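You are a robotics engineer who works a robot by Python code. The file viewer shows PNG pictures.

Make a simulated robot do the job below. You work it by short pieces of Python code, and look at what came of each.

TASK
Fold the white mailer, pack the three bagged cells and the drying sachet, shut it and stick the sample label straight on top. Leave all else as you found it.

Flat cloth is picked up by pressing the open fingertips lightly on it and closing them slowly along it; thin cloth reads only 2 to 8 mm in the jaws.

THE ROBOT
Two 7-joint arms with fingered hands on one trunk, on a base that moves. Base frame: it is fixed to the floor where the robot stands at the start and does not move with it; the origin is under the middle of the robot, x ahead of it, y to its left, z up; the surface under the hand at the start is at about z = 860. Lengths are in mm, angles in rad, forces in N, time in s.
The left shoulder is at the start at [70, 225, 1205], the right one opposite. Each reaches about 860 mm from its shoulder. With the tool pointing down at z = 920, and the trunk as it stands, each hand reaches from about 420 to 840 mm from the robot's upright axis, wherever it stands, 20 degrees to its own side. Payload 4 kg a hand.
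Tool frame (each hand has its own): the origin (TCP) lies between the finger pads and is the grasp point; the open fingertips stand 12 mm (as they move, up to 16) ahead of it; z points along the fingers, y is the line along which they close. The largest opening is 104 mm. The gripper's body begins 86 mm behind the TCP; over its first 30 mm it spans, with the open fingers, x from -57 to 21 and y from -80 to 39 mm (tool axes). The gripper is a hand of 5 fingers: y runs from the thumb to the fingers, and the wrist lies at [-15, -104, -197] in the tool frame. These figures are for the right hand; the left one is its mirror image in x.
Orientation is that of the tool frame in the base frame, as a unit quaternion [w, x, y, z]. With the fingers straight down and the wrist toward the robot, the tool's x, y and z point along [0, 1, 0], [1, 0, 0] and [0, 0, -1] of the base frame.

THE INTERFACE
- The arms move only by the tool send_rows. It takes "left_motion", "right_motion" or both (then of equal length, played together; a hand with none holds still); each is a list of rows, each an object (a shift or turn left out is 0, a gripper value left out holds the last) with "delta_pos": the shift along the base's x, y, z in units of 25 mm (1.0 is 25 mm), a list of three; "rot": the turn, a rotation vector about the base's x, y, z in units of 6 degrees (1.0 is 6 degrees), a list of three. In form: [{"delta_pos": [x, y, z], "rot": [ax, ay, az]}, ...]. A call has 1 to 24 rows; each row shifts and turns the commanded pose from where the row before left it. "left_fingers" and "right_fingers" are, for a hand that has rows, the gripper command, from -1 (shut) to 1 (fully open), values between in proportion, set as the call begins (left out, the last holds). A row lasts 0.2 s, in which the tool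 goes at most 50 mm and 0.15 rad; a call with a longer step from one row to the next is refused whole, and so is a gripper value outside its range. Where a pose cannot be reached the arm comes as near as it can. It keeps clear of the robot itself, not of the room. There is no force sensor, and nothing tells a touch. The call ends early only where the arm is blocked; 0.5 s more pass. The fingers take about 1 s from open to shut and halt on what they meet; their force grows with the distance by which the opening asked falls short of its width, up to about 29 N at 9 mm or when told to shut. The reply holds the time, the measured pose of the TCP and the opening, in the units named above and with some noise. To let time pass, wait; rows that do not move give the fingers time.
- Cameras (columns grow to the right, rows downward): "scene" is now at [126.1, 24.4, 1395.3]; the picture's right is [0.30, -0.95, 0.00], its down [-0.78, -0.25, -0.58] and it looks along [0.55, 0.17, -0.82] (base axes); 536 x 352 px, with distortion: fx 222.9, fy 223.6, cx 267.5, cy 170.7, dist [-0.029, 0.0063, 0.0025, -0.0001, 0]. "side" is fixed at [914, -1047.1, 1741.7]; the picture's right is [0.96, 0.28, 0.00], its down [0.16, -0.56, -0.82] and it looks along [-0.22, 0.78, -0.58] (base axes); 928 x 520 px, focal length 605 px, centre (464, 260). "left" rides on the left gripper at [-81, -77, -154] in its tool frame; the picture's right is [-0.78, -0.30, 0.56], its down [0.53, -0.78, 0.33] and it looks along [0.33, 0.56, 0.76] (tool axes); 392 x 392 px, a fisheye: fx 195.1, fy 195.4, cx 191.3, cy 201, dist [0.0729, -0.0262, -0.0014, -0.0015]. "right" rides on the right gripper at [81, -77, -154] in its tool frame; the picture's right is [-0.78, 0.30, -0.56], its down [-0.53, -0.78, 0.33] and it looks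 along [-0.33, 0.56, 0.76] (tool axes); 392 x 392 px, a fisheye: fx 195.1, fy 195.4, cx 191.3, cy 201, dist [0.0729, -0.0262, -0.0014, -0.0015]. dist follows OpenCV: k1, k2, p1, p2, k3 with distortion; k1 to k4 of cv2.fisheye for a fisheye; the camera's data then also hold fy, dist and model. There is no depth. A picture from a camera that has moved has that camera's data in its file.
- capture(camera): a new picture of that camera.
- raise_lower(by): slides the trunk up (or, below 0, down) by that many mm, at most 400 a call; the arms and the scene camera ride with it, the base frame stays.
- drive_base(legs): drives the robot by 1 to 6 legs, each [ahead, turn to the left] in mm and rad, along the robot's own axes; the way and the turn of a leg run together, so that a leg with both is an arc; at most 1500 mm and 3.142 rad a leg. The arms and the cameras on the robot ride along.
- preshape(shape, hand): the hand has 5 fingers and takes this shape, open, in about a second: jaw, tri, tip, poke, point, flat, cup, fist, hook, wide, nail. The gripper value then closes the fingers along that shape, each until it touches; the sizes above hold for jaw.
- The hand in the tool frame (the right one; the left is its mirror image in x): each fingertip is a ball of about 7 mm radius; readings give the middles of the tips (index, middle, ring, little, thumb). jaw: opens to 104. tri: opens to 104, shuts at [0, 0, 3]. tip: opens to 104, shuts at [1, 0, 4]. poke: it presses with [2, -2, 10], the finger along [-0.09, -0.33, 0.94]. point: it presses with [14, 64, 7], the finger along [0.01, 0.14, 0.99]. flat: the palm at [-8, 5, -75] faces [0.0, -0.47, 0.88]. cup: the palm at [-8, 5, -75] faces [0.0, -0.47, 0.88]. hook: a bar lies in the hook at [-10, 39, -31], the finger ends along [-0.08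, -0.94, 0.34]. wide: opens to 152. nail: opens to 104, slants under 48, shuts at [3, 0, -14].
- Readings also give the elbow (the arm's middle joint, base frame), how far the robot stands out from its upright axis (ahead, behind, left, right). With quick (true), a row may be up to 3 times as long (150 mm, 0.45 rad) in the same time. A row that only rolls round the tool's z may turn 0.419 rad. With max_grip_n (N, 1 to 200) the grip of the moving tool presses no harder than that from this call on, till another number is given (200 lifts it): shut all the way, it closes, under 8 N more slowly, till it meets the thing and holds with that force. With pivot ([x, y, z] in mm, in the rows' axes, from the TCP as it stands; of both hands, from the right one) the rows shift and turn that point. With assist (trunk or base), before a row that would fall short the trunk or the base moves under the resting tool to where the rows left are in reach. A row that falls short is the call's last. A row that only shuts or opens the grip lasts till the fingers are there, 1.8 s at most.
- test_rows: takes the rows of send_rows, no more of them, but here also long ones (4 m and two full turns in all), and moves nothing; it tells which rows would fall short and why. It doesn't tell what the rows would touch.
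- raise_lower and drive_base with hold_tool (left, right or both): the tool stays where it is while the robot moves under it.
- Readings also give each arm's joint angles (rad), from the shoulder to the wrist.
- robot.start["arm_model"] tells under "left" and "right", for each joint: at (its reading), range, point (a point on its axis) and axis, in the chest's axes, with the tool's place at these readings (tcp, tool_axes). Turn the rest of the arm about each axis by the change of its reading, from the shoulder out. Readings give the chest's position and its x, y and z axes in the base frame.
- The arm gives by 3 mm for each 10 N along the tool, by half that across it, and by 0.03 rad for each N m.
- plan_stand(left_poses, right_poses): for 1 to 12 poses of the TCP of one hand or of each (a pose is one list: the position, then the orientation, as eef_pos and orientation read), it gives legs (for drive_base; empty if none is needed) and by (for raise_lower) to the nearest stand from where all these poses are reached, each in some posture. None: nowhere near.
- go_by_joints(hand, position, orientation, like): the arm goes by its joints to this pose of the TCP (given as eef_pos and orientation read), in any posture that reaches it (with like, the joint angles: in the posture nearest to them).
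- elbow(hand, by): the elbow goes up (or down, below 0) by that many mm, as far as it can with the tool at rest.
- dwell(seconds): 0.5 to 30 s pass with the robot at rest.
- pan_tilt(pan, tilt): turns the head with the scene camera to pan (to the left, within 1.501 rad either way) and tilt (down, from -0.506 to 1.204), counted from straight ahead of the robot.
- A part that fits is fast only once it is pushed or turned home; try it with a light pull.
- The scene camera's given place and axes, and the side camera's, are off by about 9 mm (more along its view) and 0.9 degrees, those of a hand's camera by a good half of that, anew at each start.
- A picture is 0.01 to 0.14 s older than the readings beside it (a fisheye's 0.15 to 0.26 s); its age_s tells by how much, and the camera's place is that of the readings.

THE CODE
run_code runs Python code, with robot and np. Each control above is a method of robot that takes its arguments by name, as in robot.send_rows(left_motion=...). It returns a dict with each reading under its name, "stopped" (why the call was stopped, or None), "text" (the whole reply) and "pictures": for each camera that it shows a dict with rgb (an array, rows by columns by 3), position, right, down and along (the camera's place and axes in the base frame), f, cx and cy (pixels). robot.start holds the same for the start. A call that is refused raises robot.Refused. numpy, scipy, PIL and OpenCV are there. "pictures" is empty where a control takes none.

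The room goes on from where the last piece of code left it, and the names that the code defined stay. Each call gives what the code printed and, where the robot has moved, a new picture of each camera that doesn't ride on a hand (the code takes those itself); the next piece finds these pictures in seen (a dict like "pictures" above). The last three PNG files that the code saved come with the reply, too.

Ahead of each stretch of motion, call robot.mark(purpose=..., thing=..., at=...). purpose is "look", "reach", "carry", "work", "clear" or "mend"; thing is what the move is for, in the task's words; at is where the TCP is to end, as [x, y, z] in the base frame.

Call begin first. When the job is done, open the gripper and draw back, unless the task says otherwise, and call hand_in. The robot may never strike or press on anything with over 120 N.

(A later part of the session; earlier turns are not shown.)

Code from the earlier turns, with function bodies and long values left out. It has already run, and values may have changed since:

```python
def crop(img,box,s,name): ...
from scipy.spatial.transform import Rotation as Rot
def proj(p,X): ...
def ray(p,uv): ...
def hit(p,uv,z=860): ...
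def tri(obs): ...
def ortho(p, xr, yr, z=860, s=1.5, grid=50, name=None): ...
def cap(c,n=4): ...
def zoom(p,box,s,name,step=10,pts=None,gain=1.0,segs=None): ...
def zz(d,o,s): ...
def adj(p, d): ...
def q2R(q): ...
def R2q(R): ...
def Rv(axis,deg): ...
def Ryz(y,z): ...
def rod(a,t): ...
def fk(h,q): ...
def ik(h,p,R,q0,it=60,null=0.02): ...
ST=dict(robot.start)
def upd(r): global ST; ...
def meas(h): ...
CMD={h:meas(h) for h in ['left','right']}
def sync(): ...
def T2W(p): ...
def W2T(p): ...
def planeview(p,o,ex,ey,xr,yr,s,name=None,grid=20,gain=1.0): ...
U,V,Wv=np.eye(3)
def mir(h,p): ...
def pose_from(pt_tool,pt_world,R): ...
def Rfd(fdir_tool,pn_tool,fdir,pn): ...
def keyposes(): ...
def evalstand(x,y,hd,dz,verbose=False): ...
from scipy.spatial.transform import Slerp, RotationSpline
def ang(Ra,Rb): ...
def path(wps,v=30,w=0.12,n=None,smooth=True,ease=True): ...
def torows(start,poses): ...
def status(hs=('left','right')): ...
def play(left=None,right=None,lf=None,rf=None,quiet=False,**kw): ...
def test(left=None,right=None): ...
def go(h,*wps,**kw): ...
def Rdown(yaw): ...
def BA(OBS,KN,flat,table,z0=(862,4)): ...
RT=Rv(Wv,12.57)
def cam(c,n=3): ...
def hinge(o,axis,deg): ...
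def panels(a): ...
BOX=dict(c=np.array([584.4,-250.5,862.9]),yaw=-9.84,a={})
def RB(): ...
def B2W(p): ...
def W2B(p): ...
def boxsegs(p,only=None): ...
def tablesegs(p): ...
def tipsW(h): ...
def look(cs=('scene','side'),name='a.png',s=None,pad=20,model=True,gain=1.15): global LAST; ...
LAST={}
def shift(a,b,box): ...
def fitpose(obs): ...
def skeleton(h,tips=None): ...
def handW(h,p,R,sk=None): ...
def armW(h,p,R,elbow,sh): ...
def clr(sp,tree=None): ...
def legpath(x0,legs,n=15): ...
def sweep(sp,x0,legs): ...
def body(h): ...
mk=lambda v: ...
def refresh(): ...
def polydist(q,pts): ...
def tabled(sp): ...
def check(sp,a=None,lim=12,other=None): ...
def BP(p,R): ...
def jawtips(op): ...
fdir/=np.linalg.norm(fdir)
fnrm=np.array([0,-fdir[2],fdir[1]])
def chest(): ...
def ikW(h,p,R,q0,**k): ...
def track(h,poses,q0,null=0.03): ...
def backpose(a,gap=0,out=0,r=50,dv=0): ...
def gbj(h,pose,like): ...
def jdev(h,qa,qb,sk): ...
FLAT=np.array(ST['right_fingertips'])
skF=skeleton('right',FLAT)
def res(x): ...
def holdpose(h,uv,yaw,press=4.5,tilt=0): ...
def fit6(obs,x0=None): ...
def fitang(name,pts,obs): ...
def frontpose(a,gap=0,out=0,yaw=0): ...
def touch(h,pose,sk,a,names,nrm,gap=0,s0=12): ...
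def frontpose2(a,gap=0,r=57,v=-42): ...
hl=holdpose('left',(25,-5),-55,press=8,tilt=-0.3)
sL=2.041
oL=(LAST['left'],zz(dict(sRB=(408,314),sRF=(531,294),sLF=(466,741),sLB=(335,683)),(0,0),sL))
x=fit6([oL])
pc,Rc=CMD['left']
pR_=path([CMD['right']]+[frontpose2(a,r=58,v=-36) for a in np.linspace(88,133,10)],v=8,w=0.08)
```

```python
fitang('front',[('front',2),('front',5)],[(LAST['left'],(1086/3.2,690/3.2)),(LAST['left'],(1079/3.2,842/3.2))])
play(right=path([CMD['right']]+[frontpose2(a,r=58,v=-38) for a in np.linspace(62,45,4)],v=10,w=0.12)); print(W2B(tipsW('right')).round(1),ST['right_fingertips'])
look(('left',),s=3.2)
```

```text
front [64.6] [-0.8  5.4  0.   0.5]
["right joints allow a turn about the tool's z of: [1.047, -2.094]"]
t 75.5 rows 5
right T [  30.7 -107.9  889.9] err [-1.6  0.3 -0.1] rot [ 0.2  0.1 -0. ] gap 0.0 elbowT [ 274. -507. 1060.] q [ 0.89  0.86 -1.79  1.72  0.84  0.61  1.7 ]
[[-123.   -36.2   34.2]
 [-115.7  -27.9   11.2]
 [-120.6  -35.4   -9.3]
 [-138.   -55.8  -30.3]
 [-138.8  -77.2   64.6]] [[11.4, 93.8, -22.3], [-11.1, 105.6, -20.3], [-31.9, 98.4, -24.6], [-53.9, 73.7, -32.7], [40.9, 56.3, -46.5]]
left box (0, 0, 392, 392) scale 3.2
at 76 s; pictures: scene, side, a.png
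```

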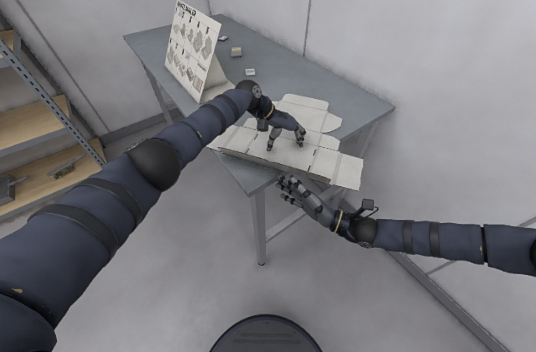

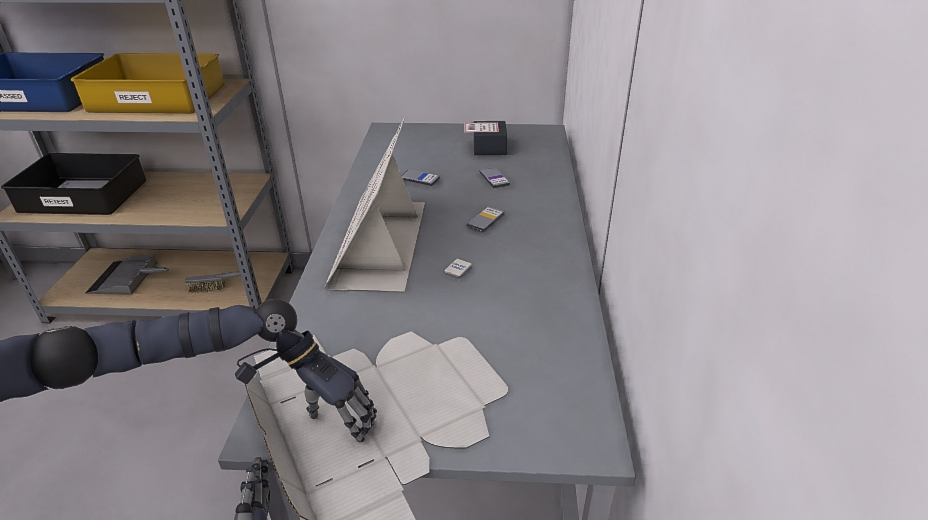

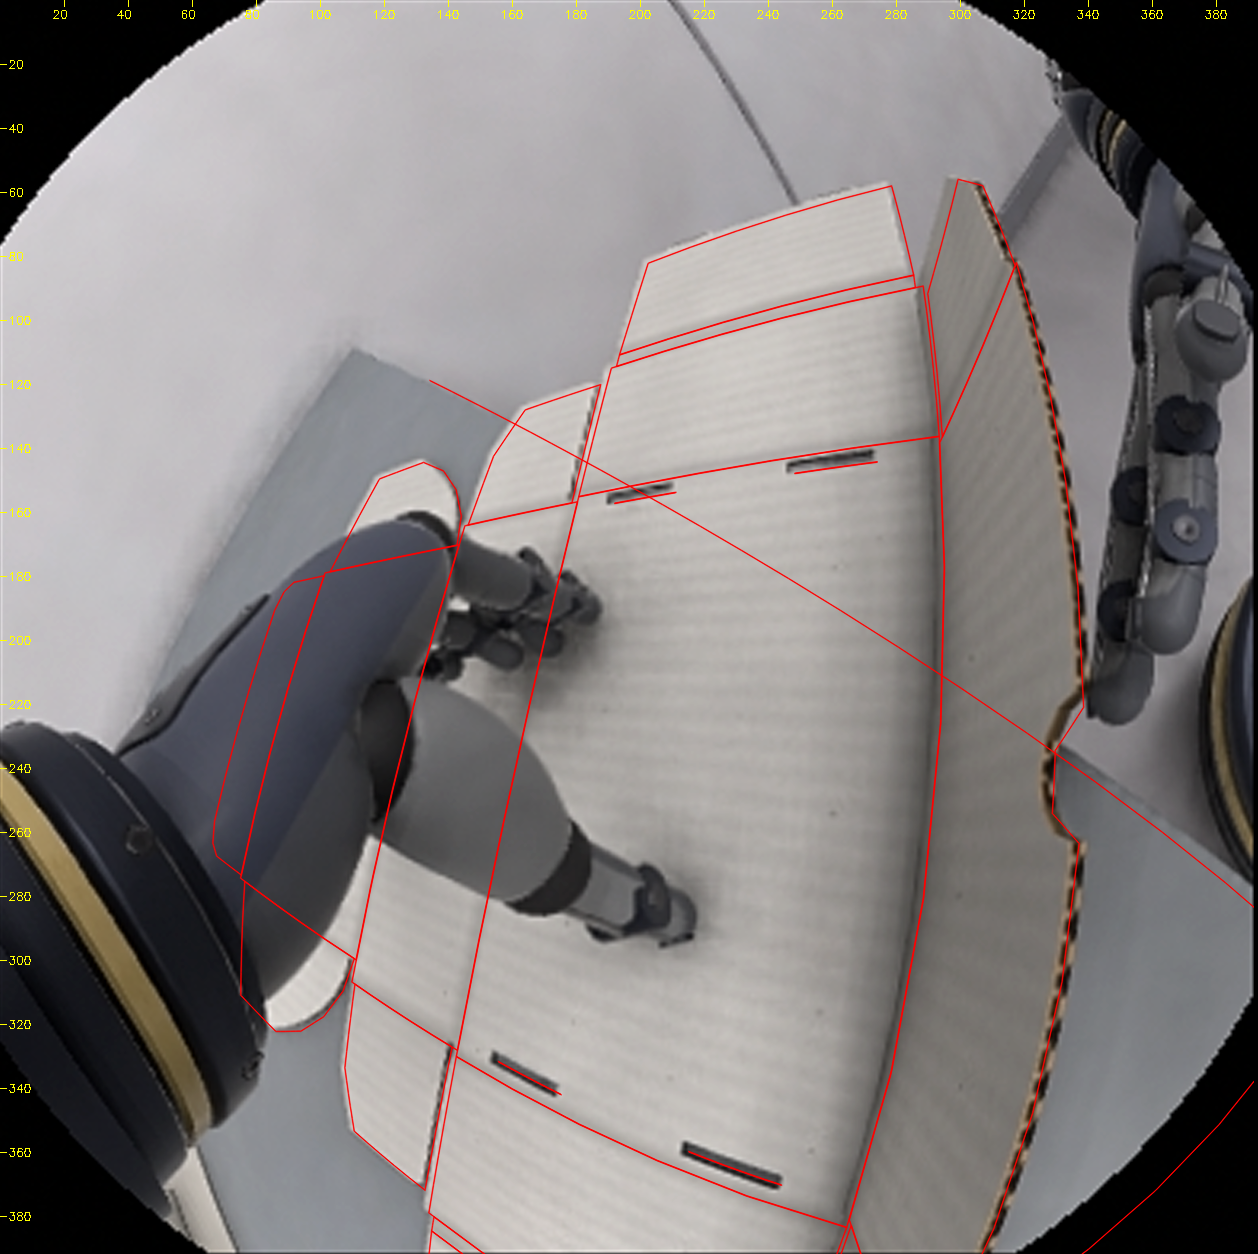

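```python
def setbox(t,yawT): BOX['c'][:2]=T2W([t[0],t[1],0])[:2]; BOX['yaw']=yawT+12.57
old=(BOX['c'].copy(),BOX['yaw']); print(W2T(old[0]),old[1]-12.57)
fa=BOX['a']['front']; dW=Rv(V,fa)@-U   # along the wall, outward
Rpin=Ryz(U,-dW); pin=np.array([-71,38,0])+dW*40
pinW=BP(pin,Rpin); preW=BP(pin+dW*45,Rpin)
skL=skeleton('left',jawtips(50))
pc,Rc=meas('left'); pc=CMD['left'][0]
pL_=go('left',(pc+[0,0,25],Rc),(0.6*preW[0]+0.4*pc+[0,0,55],RB()@Rv(Wv,-15)@Rv(V,-12)@Ryz(U,-Wv)),(preW[0]+[0,0,8],preW[1]),pinW,v=25)
# right hand: hover over the floor panel in the blank's new place
setbox((120,72),4); new=(BOX['c'].copy(),BOX['yaw'])
def flatR(h,tip,yaw,slope,roll=0,k=1):
    """flat hand, palm down; fingers along box yaw, sloping down; tip k at the box point"""
    T_=FLAT*([1,1,1] if h=='right' else [-1,1,1]); d=np.array([np.cos(np.radians(yaw)),np.sin(np.radians(yaw)),0]); f=d*np.cos(np.radians(slope))-Wv*np.sin(np.radians(slope))
    R=Rv(f,roll+1e-9)@Rfd(fdir,fnrm,f,-Wv); return BP(np.asarray(tip,float)-R@T_[k],R)
hovR=flatR('right',[46,-15,95],80,35); holdR=flatR('right',[46,-15,8.5],80,35)
BOX['c'],BOX['yaw']=old[0].copy(),old[1]
pc,Rc=CMD['right']
pR_=go('right',(pc+RB()@[-20,-45,25],Rc),(pc+RB()@[-5,-100,110],Slerp([0,1],Rot.from_matrix([Rc,hovR[1]]))(0.45).as_matrix()),hovR,n=len(pL_)+3)
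for i,b in enumerate(pR_):
    a=pL_[min(i,len(pL_)-1)]; print(i,check(handW('right',*b,skF),lim=12,other=handW('left',*a,skL)),check(handW('left',*a,skL),lim=8))
r=test(left=pL_,right=pR_)
```

```text
[170.893  68.072 861.5  ] 33.400657922394274
0 [] ['base:mid -1.2', 'back:ring 6.0', 'TABLE:mid 1.8']
1 [] []
2 [] []
3 [] []
4 [] []
5 [] []
6 [] []
7 [] []
8 [] []
9 [] []
10 [] []
11 [] []
12 [] []
13 [] []
14 [] []
15 [] []
16 ['OTHER:thumb-palm 21'] []
right hand would fall short: row 10, 11, 12, 13, 14, 15, 17 (row 10: joint 3, 7 at its end (1 is at the shoulder); short by 6.0 mm and 0.122 rad; another posture of the arm reaches the last pose; with assist the robot looks for a place from which the rows are in reach)
left fingertips at the last pose, as now bent (base frame): [[420.0, -446.0, 918.0], [405.0, -436.0, 917.0], [394.0, -423.0, 921.0], [377.0, -419.0, 935.0], [347.0, -510.0, 873.0]]
right fingertips at the last pose, as now bent (base frame): [[444.0, -463.0, 958.0], [465.0, -449.0, 956.0], [486.0, -454.0, 960.0], [511.0, -477.0, 968.0], [419.0, -505.0, 982.0]]
at 76 s; pictures: scene, side
```

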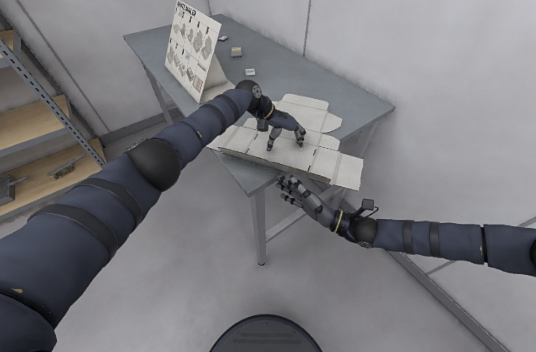

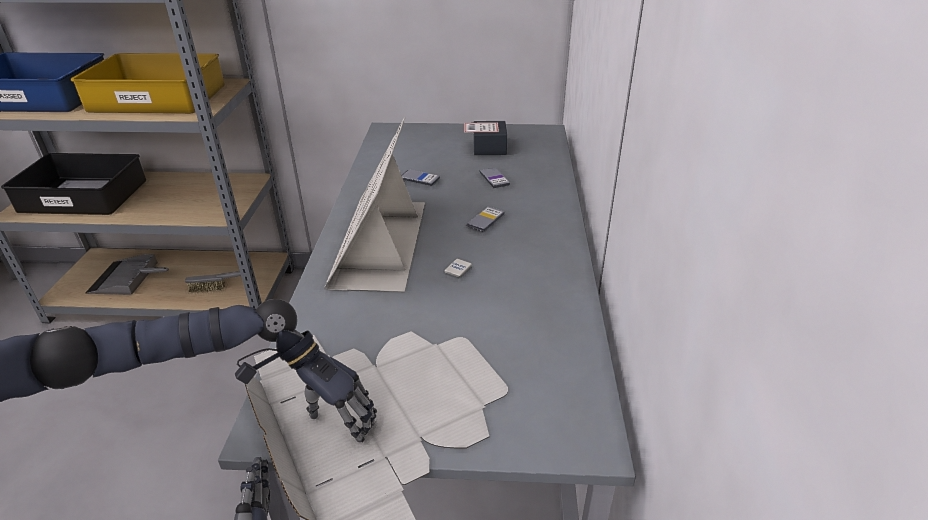

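```python
def jpath(h,qa,qb,n):
    ch,Rb=chest(); out=[]
    for k in np.linspace(0,1,n+1)[1:]:
        p_,R_,_,_=fk(h,qa+(qb-qa)*k); out.append((Rb@p_+ch,Rb@R_))
    return out
BOX['c'],BOX['yaw']=new[0].copy(),new[1]
hovR=flatR('right',[46,-45,85],80,35)
BOX['c'],BOX['yaw']=old[0].copy(),old[1]
qa=np.array(ST['right_joint angles']); pc,Rc=CMD['right']
out1=(pc+RB()@[-25,-50,20],Rc); q1,ep,er,_=ikW('right',*out1,qa,null=0)
for like in ([0.8,0.7,-0.9,1.8,1.2,-0.9,0.1],[0.5,0.7,-0.5,1.8,1.3,-1.0,0.0]):
    q2,ep,er,pts=ikW('right',*hovR,like,null=0); print(q2.round(2),ep,W2B(pts[3]).round(),np.round(jdev('right',q1,q2,skF)))
    for b in jpath('right',q1,q2,10): print(W2B(FLAT[1]@b[1].T+b[0]).round(),check(handW('right',*b,skF),lim=20,other=handW('left',*pinW,skL)))
```

```text
[ 0.87  0.71 -1.    2.    0.78 -1.26  0.55] 1.0195009691155312e-06 [-218. -494.  185.] [ 72.  29. -10.]
[-126.  -56.   30.] []
[-113.  -37.   31.] ['front:idx 15.7']
[-100.  -22.   35.] ['front:mid 2.5', 'TABLE:ring 17.1']
[-86. -10.  39.] ['base:lit 9.3', 'front:ring -9.1', 'eFR:lit 7.5', 'TABLE:ring 19.1']
[-73.  -2.  45.] ['base:lit 11.5', 'front:ring -11.2', 'eFR:palm -8.6', 'TABLE:lit 17.8', 'OTHER:mid-idx 22']
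[-60.   1.  52.] ['front:palm -1.6', 'eFR:palm -2.0', 'OTHER:idx-idx 13']
[-48.   0.  60.] ['front:idx 17.0', 'eFR:palm 19.5', 'OTHER:idx-idx 8']
[-38.  -5.  68.] ['OTHER:idx-idx 13']
[-29. -16.  77.] ['OTHER:idx-idx 25']
[-22. -30.  85.] []
[ 0.71  0.61 -0.78  2.    0.71 -1.37  0.42] 4.494748142685024e-06 [-240. -474.  142.] [84. 26. -9.]
[-128.  -51.   32.] []
[-116.  -28.   35.] ['front:mid 17.4']
[-104.   -9.   40.] ['front:mid 3.7', 'TABLE:ring 18.6', 'OTHER:idx-thumb 28']
[-90.   6.  47.] ['base:lit 15.4', 'front:ring -8.9', 'eFR:palm 11.7', 'TABLE:lit 15.1', 'OTHER:idx-thumb 20']
[-76.  14.  55.] ['front:lit -10.3', 'eFR:palm -3.5', 'OTHER:mid-idx 7']
[-63.  18.  63.] ['front:palm 2.5', 'eFR:palm 5.5', 'OTHER:mid-idx -2']
[-49.  15.  70.] ['OTHER:idx-idx -7']
[-38.   6.  77.] ['OTHER:idx-idx 4']
[-28. -10.  82.] ['OTHER:idx-idx 21']
[-22. -30.  85.] []
at 76 s; pictures: none, as the robot has not moved
```

```python
pc,Rc=CMD['right']; Rmid=Slerp([0,1],Rot.from_matrix([Rc,hovR[1]]))(0.3).as_matrix()
tipw=B2W([-135,-130,125]); out1=(tipw-Rmid@FLAT[1],Rmid)
pR_=go('right',(pc+RB()@[-25,-35,30],Rc),out1,n=len(pL_))
for i,b in enumerate(pR_):
    c=check(handW('right',*b,skF),lim=15,other=handW('left',*pL_[i],skL))
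    if c: print(i,c)
r=robot.test_rows(left_motion=torows(CMD['left'],pL_),right_motion=torows(CMD['right'],pR_)); print(r['text'][:300])
if r['text'].startswith('every'):
    robot.mark(purpose='mend',thing='white mailer front wall',at=[float(x) for x in pinW[0].round()])
    play(left=pL_[:3],right=pR_[:3],quiet=True)
    play(left=pL_[3:],right=pR_[3:],lf=0.0); print(W2B(tipsW('left')).round(1))
    look(('left','side'))
```

```text
every row is in reach
left fingertips at the last pose, as now bent (base frame): [[420.0, -446.0, 918.0], [405.0, -436.0, 917.0], [394.0, -423.0, 921.0], [377.0, -419.0, 935.0], [347.0, -510.0, 873.0]]
right fingertips at the last pose, as now bent (base frame): [[457.0, -639.0, 1007.0], [466.0, -6
["left joints allow a turn about the tool's z of: [0.349, -2.094]", "right joints allow a turn about the tool's z of: [1.047, -6.109]"]
["left joints allow a turn about the tool's z of: [0.873, -1.745]", "right joints allow a turn about the tool's z of: [0.175, -5.934]"]
t 80.1 rows 11
left T [ 76.5  51.5 897.3] err [ 0.1  0.2 -0.3] rot [-0.   0.  -0.4] gap 52.5 elbowT [-384.   21. 1002.] q [ 0.75  0.55 -1.15  1.9   0.04 -1.    1.02]
right T [  73.1 -207.7  985.5] err [-0.4 -0.3 -0.3] rot [-0.  -0.1 -0. ] gap 0.0 elbowT [ 281. -632. 1201.] q [ 1.67  1.37 -2.27  2.25  0.15  0.24  2.22]
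[[ -56.2   31.9   46.4]
 [ -55.9   48.8   45.8]
 [ -56.2   65.1   49.9]
 [ -60.9   80.5   62.5]
 [-118.1   38.2   18.4]]
left box (0, 0, 392, 392) scale 2.041
side box (221, 310, 526, 520) scale 3.279
at 80 s; pictures: scene, side, a.png
```

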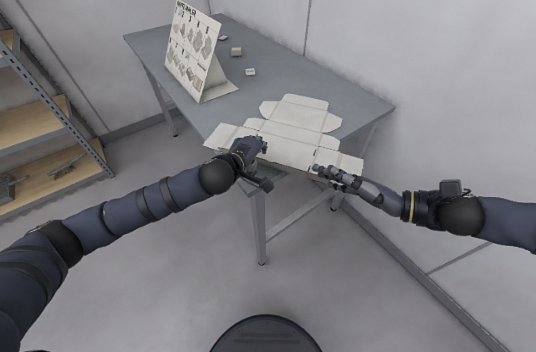

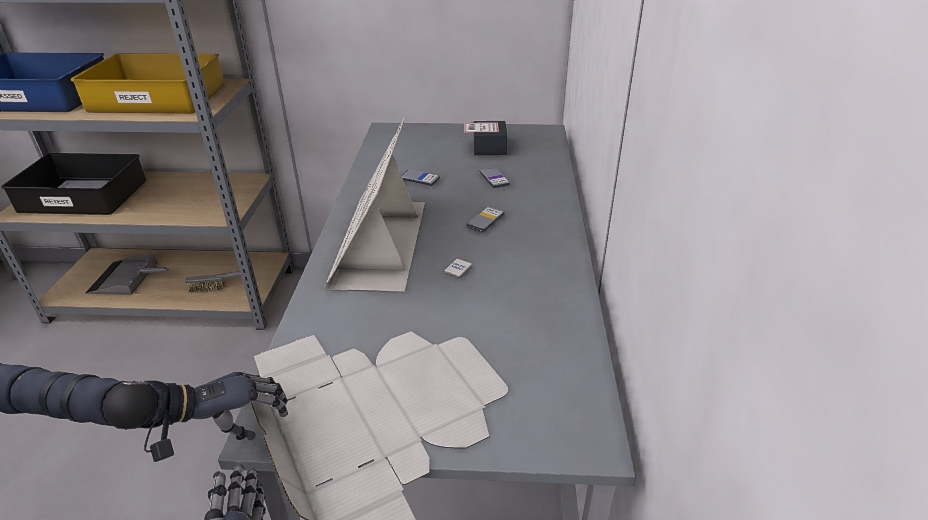

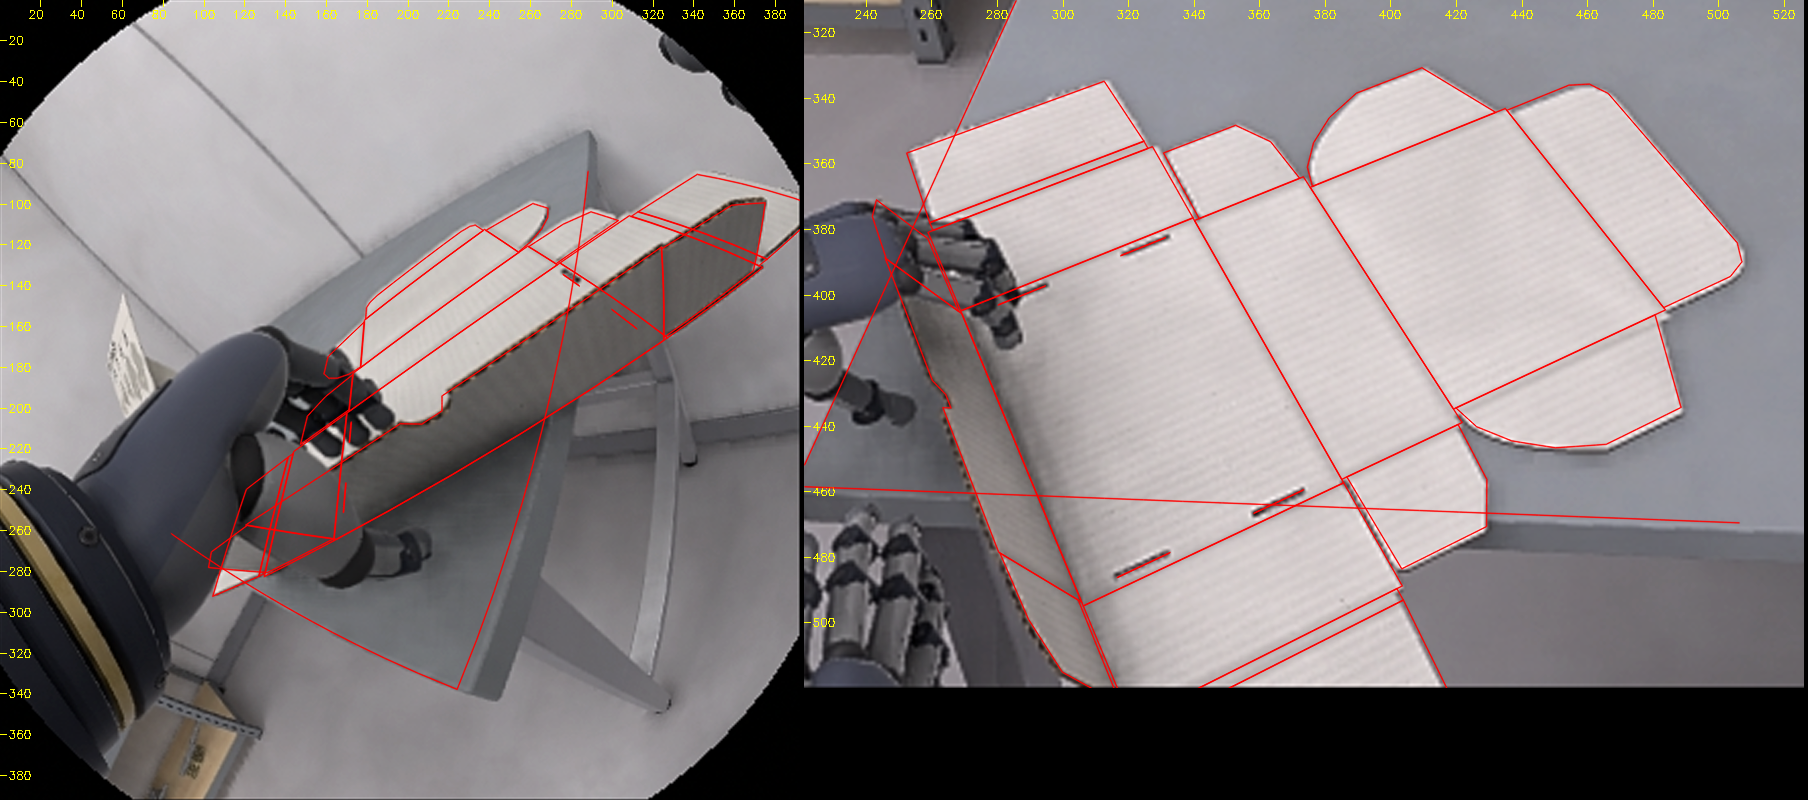

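```python
play(left=[CMD['left']],lf=-1); print(W2B(tipsW('left')).round(1))
p0,R0=CMD['left']; wp=[]
for s_ in np.linspace(0,1,9):
    c=old[0]+(new[0]-old[0])*s_; Rr=Rv(Wv,(new[1]-old[1])*s_+1e-9); wp.append((c+Rr@(p0-old[0]),Rr@R0))
robot.mark(purpose='mend',thing='white mailer',at=[float(x) for x in wp[-1][0].round()])
play(left=path(wp,v=12,w=0.06))
BOX['c'],BOX['yaw']=new[0].copy(),new[1]
look(('left','side'))
```

```text
["left joints allow a turn about the tool's z of: [0.873, -1.745]"]
t 82.4 rows 1
left T [ 77.1  51.6 897.7] err [0.7 0.3 0.1] rot [ 0.1 -0.1 -0.4] gap 0.0 elbowT [-384.   21. 1002.] q [ 0.75  0.54 -1.15  1.9   0.04 -1.    1.01]
[[-82.8  31.8  33.4]
 [-82.5  48.6  34.6]
 [-84.3  65.8  37.3]
 [-89.5  80.8  48.8]
 [-95.4  37.7  29.3]]
["left joints allow a turn about the tool's z of: [0.0, 0.0]"]
t 84.8 rows 10
left T [ 31.1 105.4 897.5] err [ 1.6  1.6 -0.1] rot [ 0.  -0.2  0.3] gap 0.0 elbowT [-440.   82. 1138.] q [ 1.28  0.85 -1.72  1.71  1.01 -0.15  0.32]
left box (0, 0, 392, 392) scale 2.041
side box (187, 311, 507, 520) scale 3.125
at 85 s; pictures: scene, side, a.png
```

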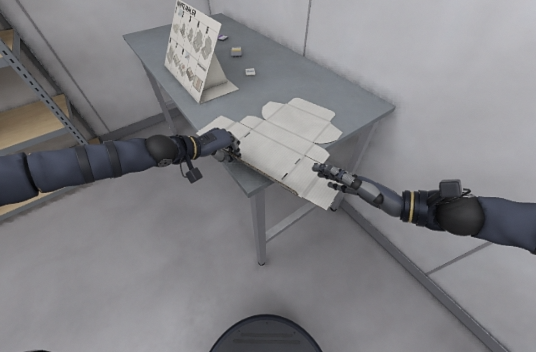

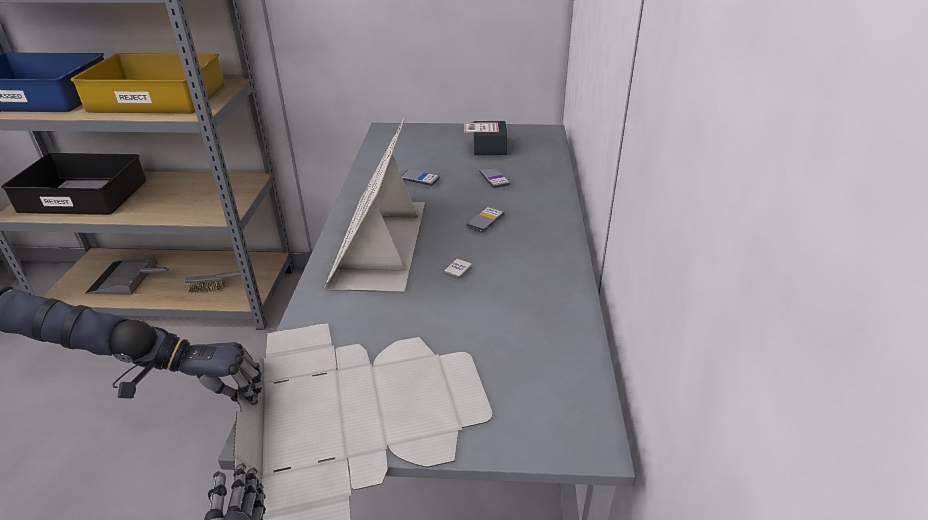

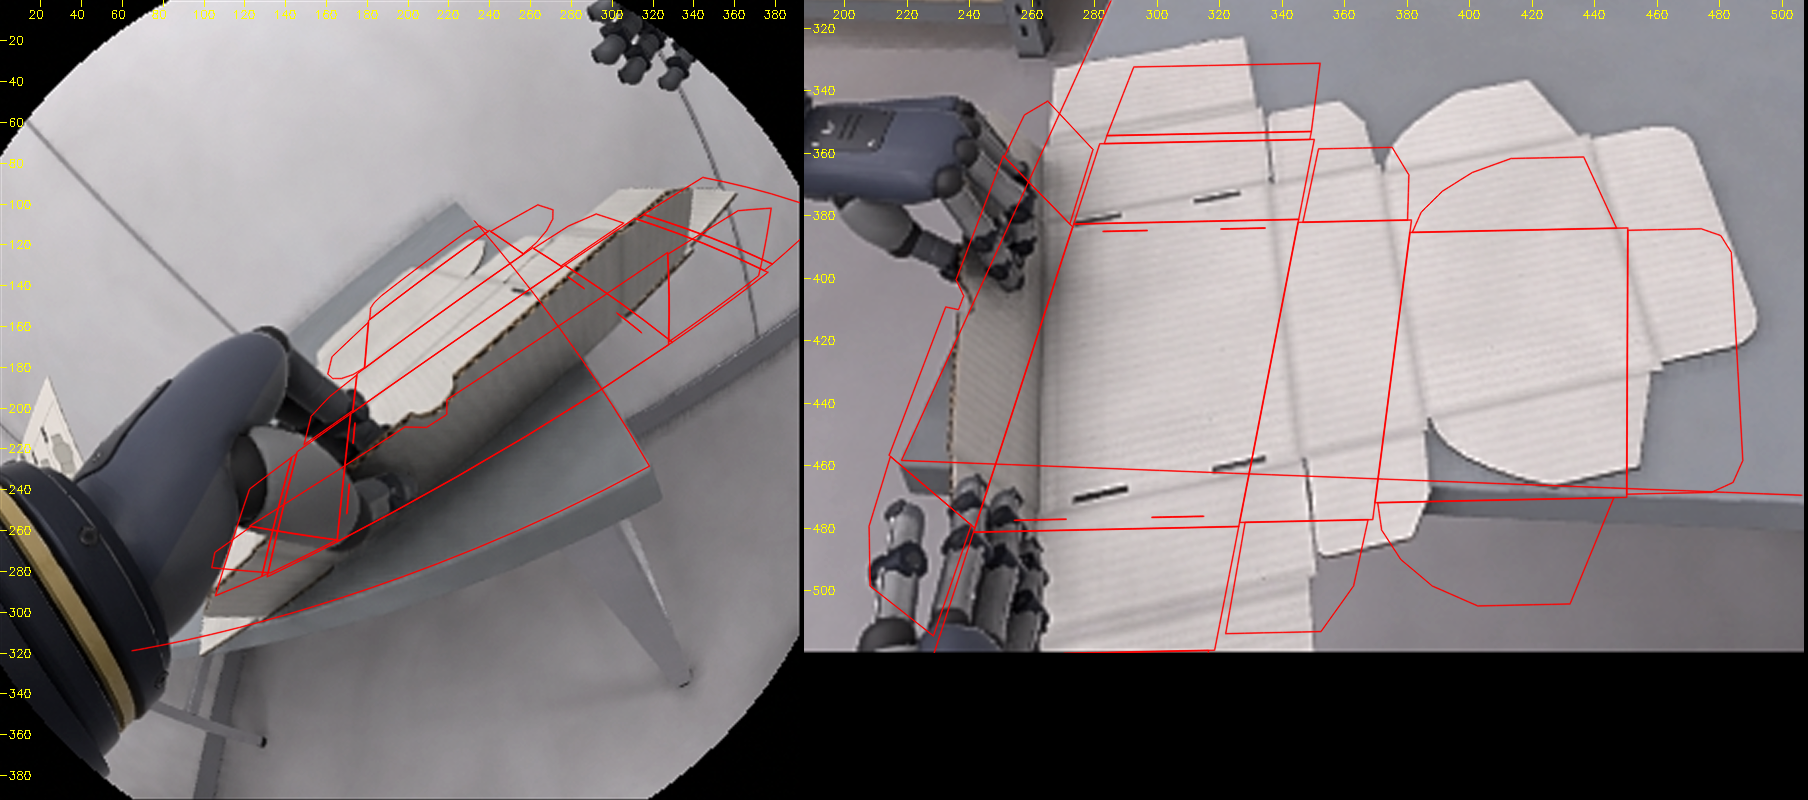

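```python
oS=(LAST['side'],zz(dict(sRF=(1101-804,494),sRB=(1239-804,464),sLB=(1217-804,197),sLF=(1099-804,219),dL1=(1529-804,81),dR1=(1640-804,467)),(187,311),3.125))
x=fit6([oS]); x=fitpose([oS]); BOX['c'][:2]=x[:2]; BOX['yaw']=x[2]; print(ST['left_fingertips'])
cur=(BOX['c'].copy(),BOX['yaw']); setbox((122,70),4); new=(BOX['c'].copy(),BOX['yaw']); BOX['c'],BOX['yaw']=cur[0].copy(),cur[1]
p0,R0=CMD['left']; wp=[]
for s_ in np.linspace(0,1,7):
    c=cur[0]+(new[0]-cur[0])*s_; Rr=Rv(Wv,(new[1]-cur[1])*s_+1e-9); wp.append((c+Rr@(p0-cur[0]),Rr@R0))
pth=path(wp,v=8,w=0.05); r=test(left=pth); print(W2T(wp[-1][0]))
```

```text
rms 0.12 T [124.5  90.3 864. ] yawT 17.4 tilt [-0.1  0.4]
rms 0.29 T [123.4  93.1   0. ] yawT 17.3
[[-5.8, 5.4, 5.5], [10.4, 2.0, 3.1], [27.8, -0.3, -1.5], [43.2, 1.3, -11.3], [-1.3, -6.9, 2.3]]
every row is in reach
left fingertips at the last pose, as now bent (base frame): [[334.0, -443.0, 896.0], [329.0, -426.0, 896.0], [325.0, -411.0, 899.0], [321.0, -395.0, 910.0], [322.0, -440.0, 893.0]]
[ 32.965 101.958 897.646]
at 85 s; pictures: scene, side
```

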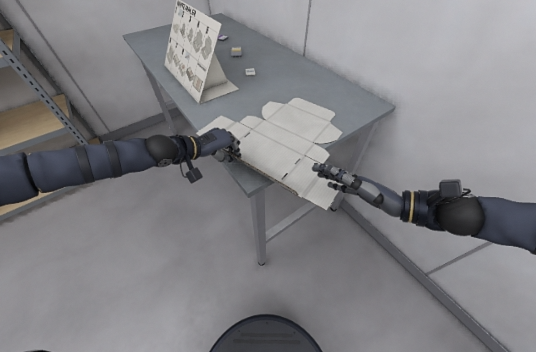

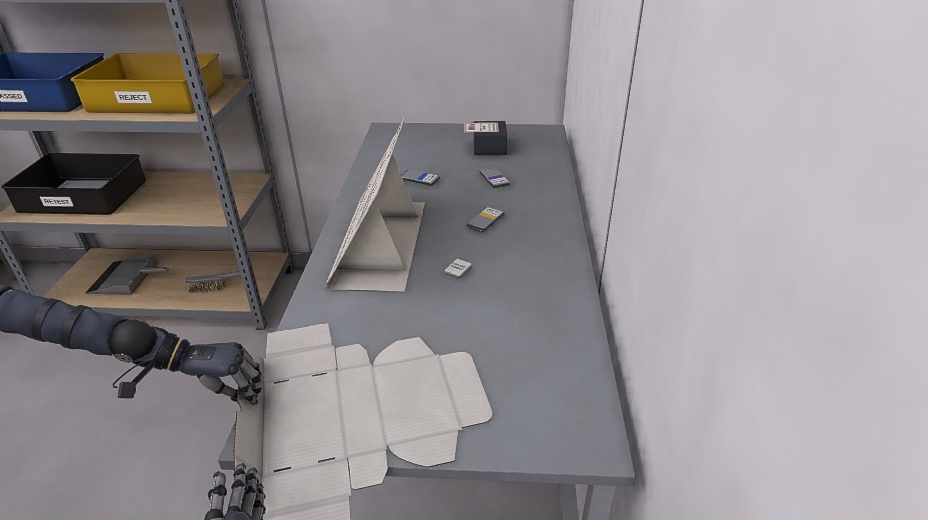

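```python
robot.mark(purpose='mend',thing='white mailer',at=[float(x) for x in wp[-1][0].round()])
play(left=pth); BOX['c'],BOX['yaw']=new[0].copy(),new[1]; print(ST['left_fingertips'])
look(('scene','side'))
```

```text
["left joints allow a turn about the tool's z of: [5.061, -0.175]"]
t 86.5 rows 6
left T [ 33.5 101.  898.4] err [ 0.5 -0.9  0.8] rot [-0.1 -0.3 -0. ] gap 0.0 elbowT [-363.   90. 1244.] q [ 1.75  0.61 -2.46  1.54  0.98  0.39  0.64]
[[-6.4, 5.7, 5.6], [10.0, 2.7, 2.9], [26.5, -3.5, -1.0], [43.2, 1.3, -11.3], [-2.9, -7.0, 1.8]]
scene box (187, 85, 374, 248) scale 4.908
side box (188, 311, 508, 520) scale 3.125
at 86 s; pictures: scene, side, a.png
```

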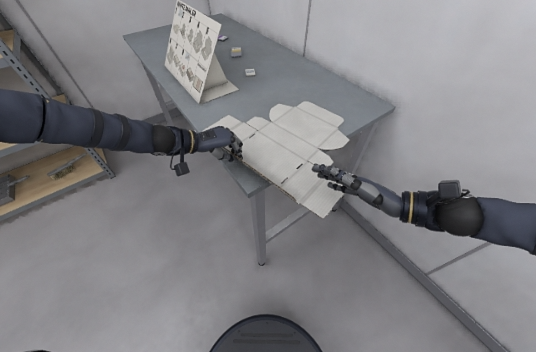

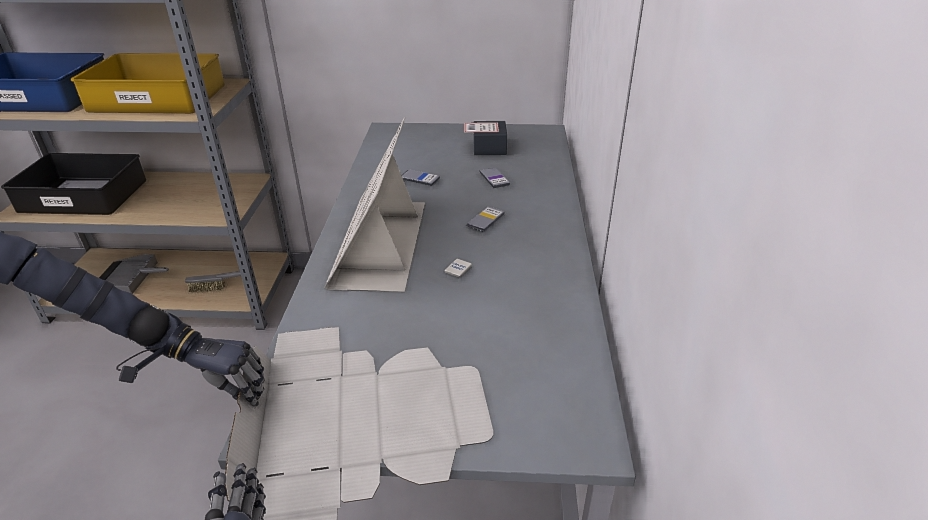

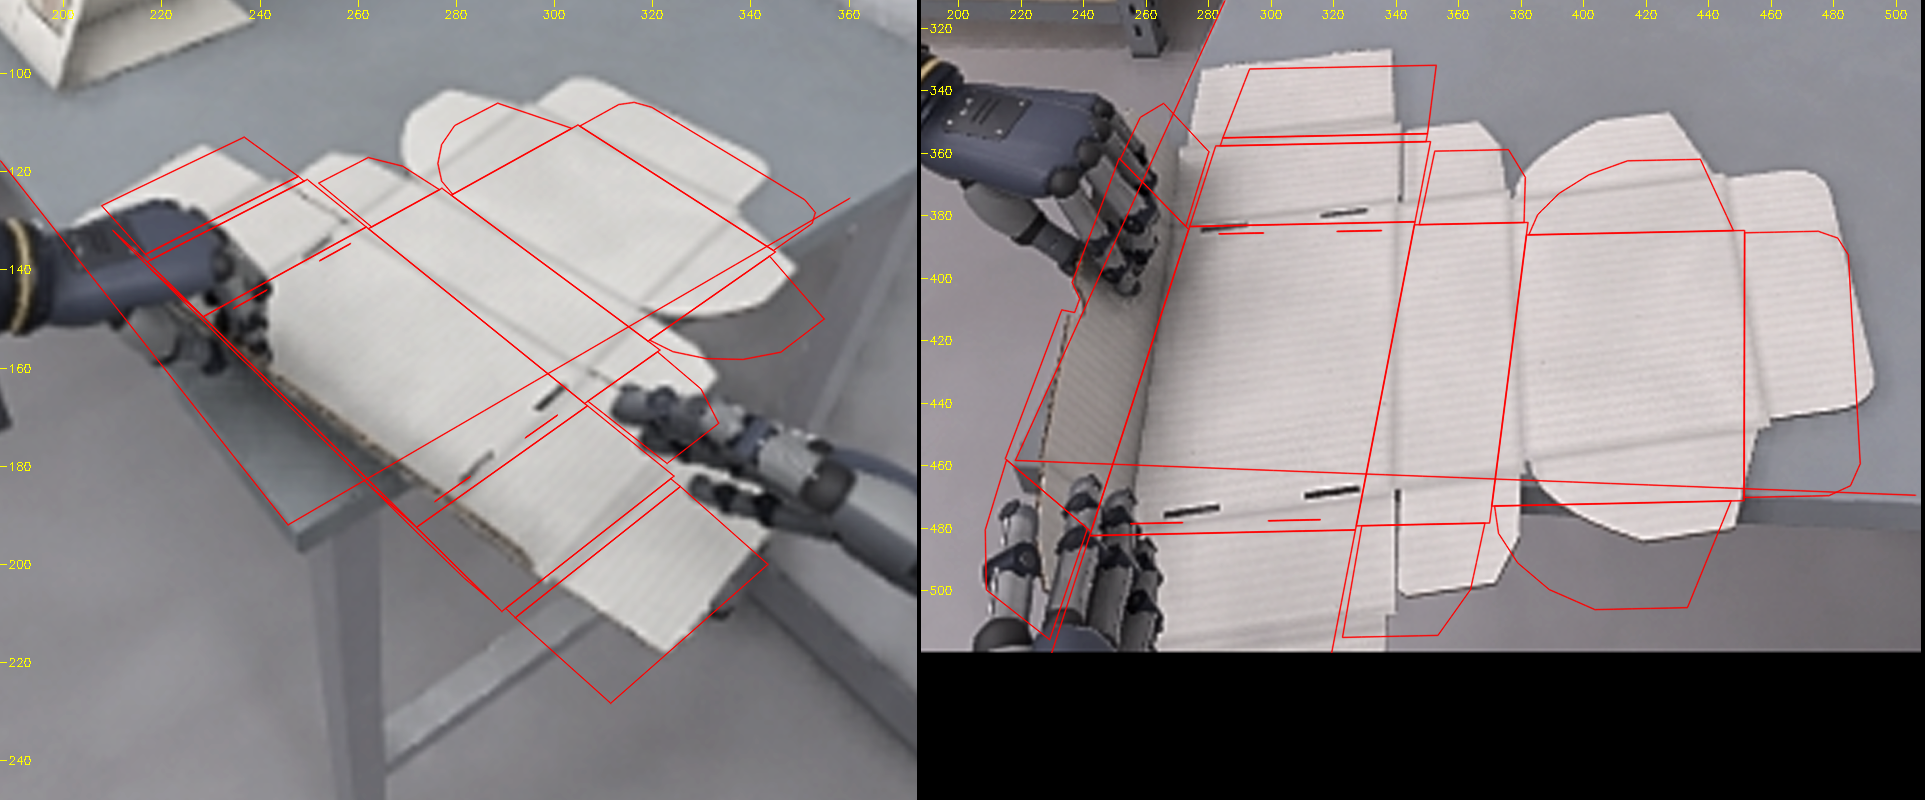

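```python
oS=(LAST['side'],zz(dict(sRF=(1192-921,511),sRB=(1332-921,492),sLB=(1344-921,213),sLF=(1224-921,228),dL1=(1668-921,113),dR1=(1735-921,526)),(188,311),3.125))
x=fitpose([oS]); BOX['c'][:2]=x[:2]; BOX['yaw']=x[2]
p0,R0=CMD['left']; tg=(p0+RT@[-4,-24,0],Rv(Wv,-5)@R0)
robot.mark(purpose='mend',thing='white mailer',at=[float(x) for x in tg[0].round()])
play(left=go('left',tg,n=4))
BOX['c'][:2]+=(RT@[-4,-28,0])[:2]; BOX['yaw']-=2.5
look(('scene','side'))
```

```text
rms 0.23 T [124.5  80.8   0. ] yawT 12.14
["left joints allow a turn about the tool's z of: [4.887, -0.349]"]
t 87.7 rows 4
left T [ 29.8  77.9 898.5] err [ 0.8 -0.1  0.9] rot [-0.   0.  -0.3] gap 0.0 elbowT [-363.   95. 1241.] q [ 1.74  0.62 -2.42  1.57  0.79  0.39  0.75]
scene box (184, 85, 374, 249) scale 4.878
side box (190, 315, 509, 520) scale 3.135
at 88 s; pictures: scene, side, a.png
```

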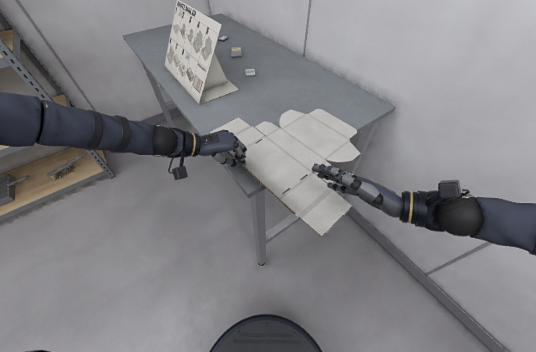

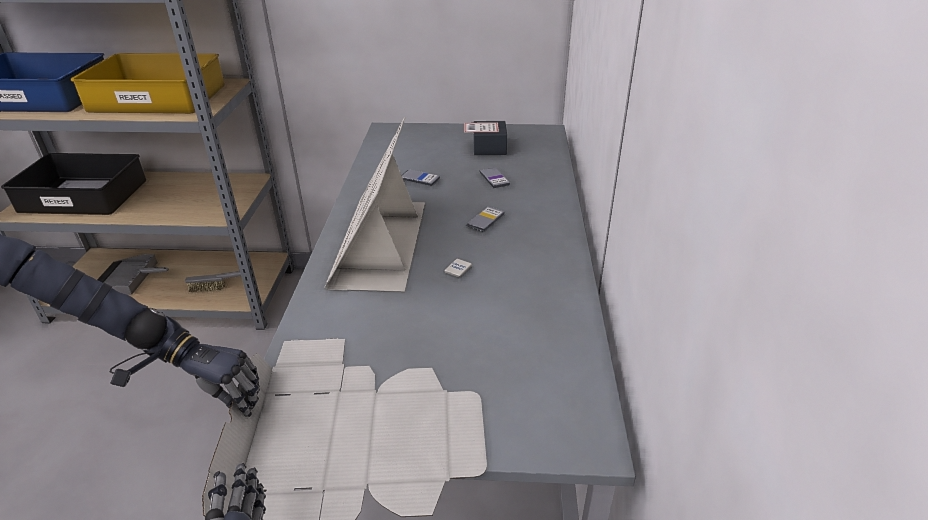

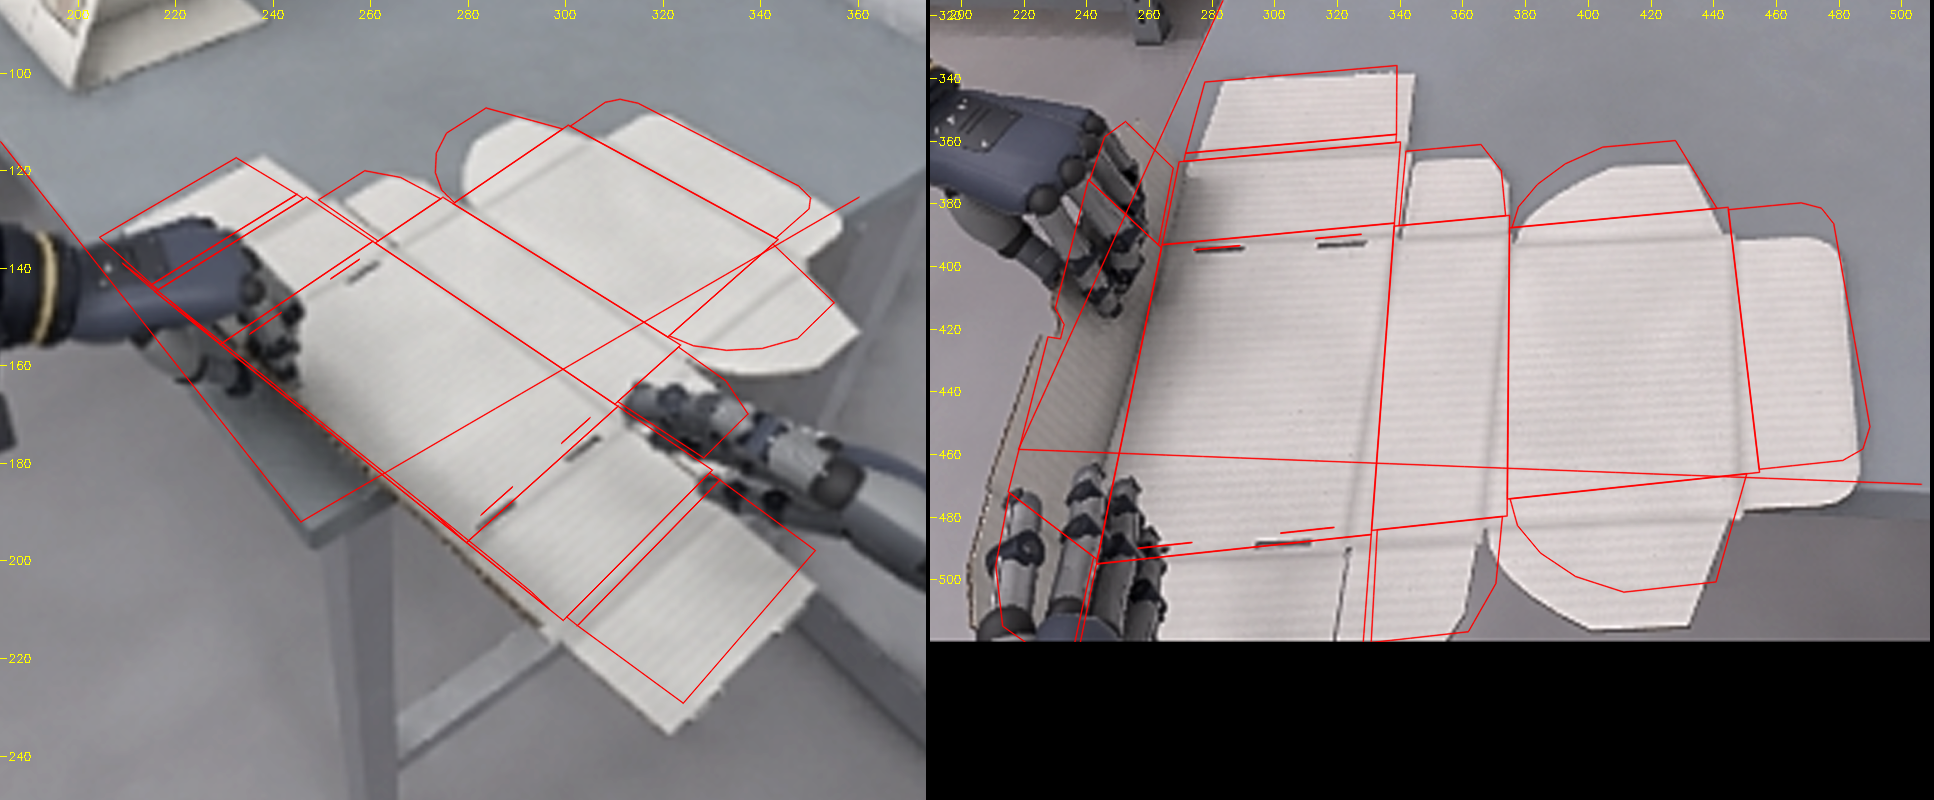

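```python
oS=(LAST['side'],zz(dict(sRB=(1284-930,543),sLB=(1342-930,244),sLF=(1220-930,249),dL1=(1687-930,165),dR1=(1690-930,625)),(190,315),3.135))
x=fitpose([oS]); BOX['c'][:2]=x[:2]+[1.5,-0.8]; BOX['yaw']=x[2]
FLATL=FLAT*[-1,1,1]; skFL=skeleton('left',FLAT)
def pushL(a,gap=0,r=57,v=-20,slope=24):
    Ma=Rv(V,a+1e-9); nrm=Ma@-Wv; pt=np.array([-71,0,0])+Ma@[-r,v,-8.5]
    return touch('left',flatR('left',pt,8,slope,roll=-3),skFL,dict(front=a),['front','eFR'],nrm,gap,s0=8)
holdR=flatR('right',[46,-12,8.5],80,35); spR=handW('right',*holdR,skF); print(check(spR,lim=15),W2B(FLAT@holdR[1].T+holdR[0]).round())
for a in (65,90,120,145,160,175):
    ps=pushL(a); print(a,W2B(FLATL@ps[1].T+ps[0]).round().tolist(),check(handW('left',*ps,skFL),dict(front=a),lim=8,other=spR),check(spR,dict(front=a),lim=8)[1:])
preL=pushL(65); preL=(preL[0]+RB()@[-45,0,20],preL[1])
pc,Rc=CMD['left']; dw=RB()@dW
pL_=go('left',(pc+dw*42,Rc),(pc+dw*50+RB()@[-60,-10,0],Slerp([0,1],Rot.from_matrix([Rc,preL[1]]))(0.5).as_matrix()),preL,v=30)
skL=skeleton('left',jawtips(40))
for a in pL_: print(check(handW('left',*a,skL),lim=8),end=' ')
r=test(left=pL_+[pushL(a) for a in (65,90,120,150,175)])
```

```text
rms 0.32 T [117.4  47.2   0. ] yawT 5.7
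['base:mid -0.0', 'back:ring 5.4', 'TABLE:mid 3.0'] [[ 21. -17.  13.]
 [ 46. -12.   8.]
 [ 65. -23.  12.]
 [ 83. -51.  20.]
 [-14. -52.  33.]]
65 [[-109.0, -45.0, 52.0], [-103.0, -20.0, 48.0], [-114.0, -1.0, 50.0], [-143.0, 17.0, 51.0], [-148.0, -79.0, 65.0]] ['front:mid 0.0'] ['back:ring 5.4', 'TABLE:mid 3.0']
90 [[-86.0, -45.0, 61.0], [-79.0, -20.0, 57.0], [-91.0, -1.0, 58.0], [-120.0, 17.0, 60.0], [-124.0, -79.0, 74.0]] ['front:mid -0.0'] ['back:ring 5.4', 'TABLE:mid 3.0']
120 [[-56.0, -45.0, 57.0], [-50.0, -20.0, 54.0], [-61.0, -1.0, 55.0], [-90.0, 17.0, 56.0], [-95.0, -79.0, 71.0]] ['front:mid 0.0'] ['back:ring 5.4', 'TABLE:mid 3.0']
145 [[-35.0, -45.0, 43.0], [-29.0, -20.0, 40.0], [-40.0, -1.0, 41.0], [-70.0, 17.0, 43.0], [-74.0, -79.0, 57.0]] ['front:mid 0.0', 'OTHER:idx-thumb 10'] ['front:thumb -7.6', 'back:ring 5.4', 'TABLE:mid 3.0']
160 [[-26.0, -45.0, 31.0], [-20.0, -20.0, 27.0], [-32.0, -1.0, 29.0], [-61.0, 17.0, 30.0], [-65.0, -79.0, 45.0]] ['front:mid -0.0', 'OTHER:idx-thumb -0'] ['front:thumb 3.0', 'back:ring 5.4', 'TABLE:mid 3.0']
175 [[-21.0, -45.0, 17.0], [-15.0, -20.0, 13.0], [-26.0, -1.0, 15.0], [-55.0, 17.0, 16.0], [-60.0, -79.0, 31.0]] ['base:mid 4.9', 'front:mid -0.0', 'TABLE:mid 7.9', 'OTHER:idx-thumb 5'] ['back:ring 5.4', 'TABLE:mid 3.0']
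[] [] [] [] [] [] [] [] [] every row is in reach
left fingertips at the last pose, as now bent (base frame): [[342.0, -557.0, 830.0], [330.0, -544.0, 830.0], [318.0, -532.0, 833.0], [313.0, -516.0, 843.0], [328.0, -560.0, 830.0]]
at 88 s; pictures: scene, side
```

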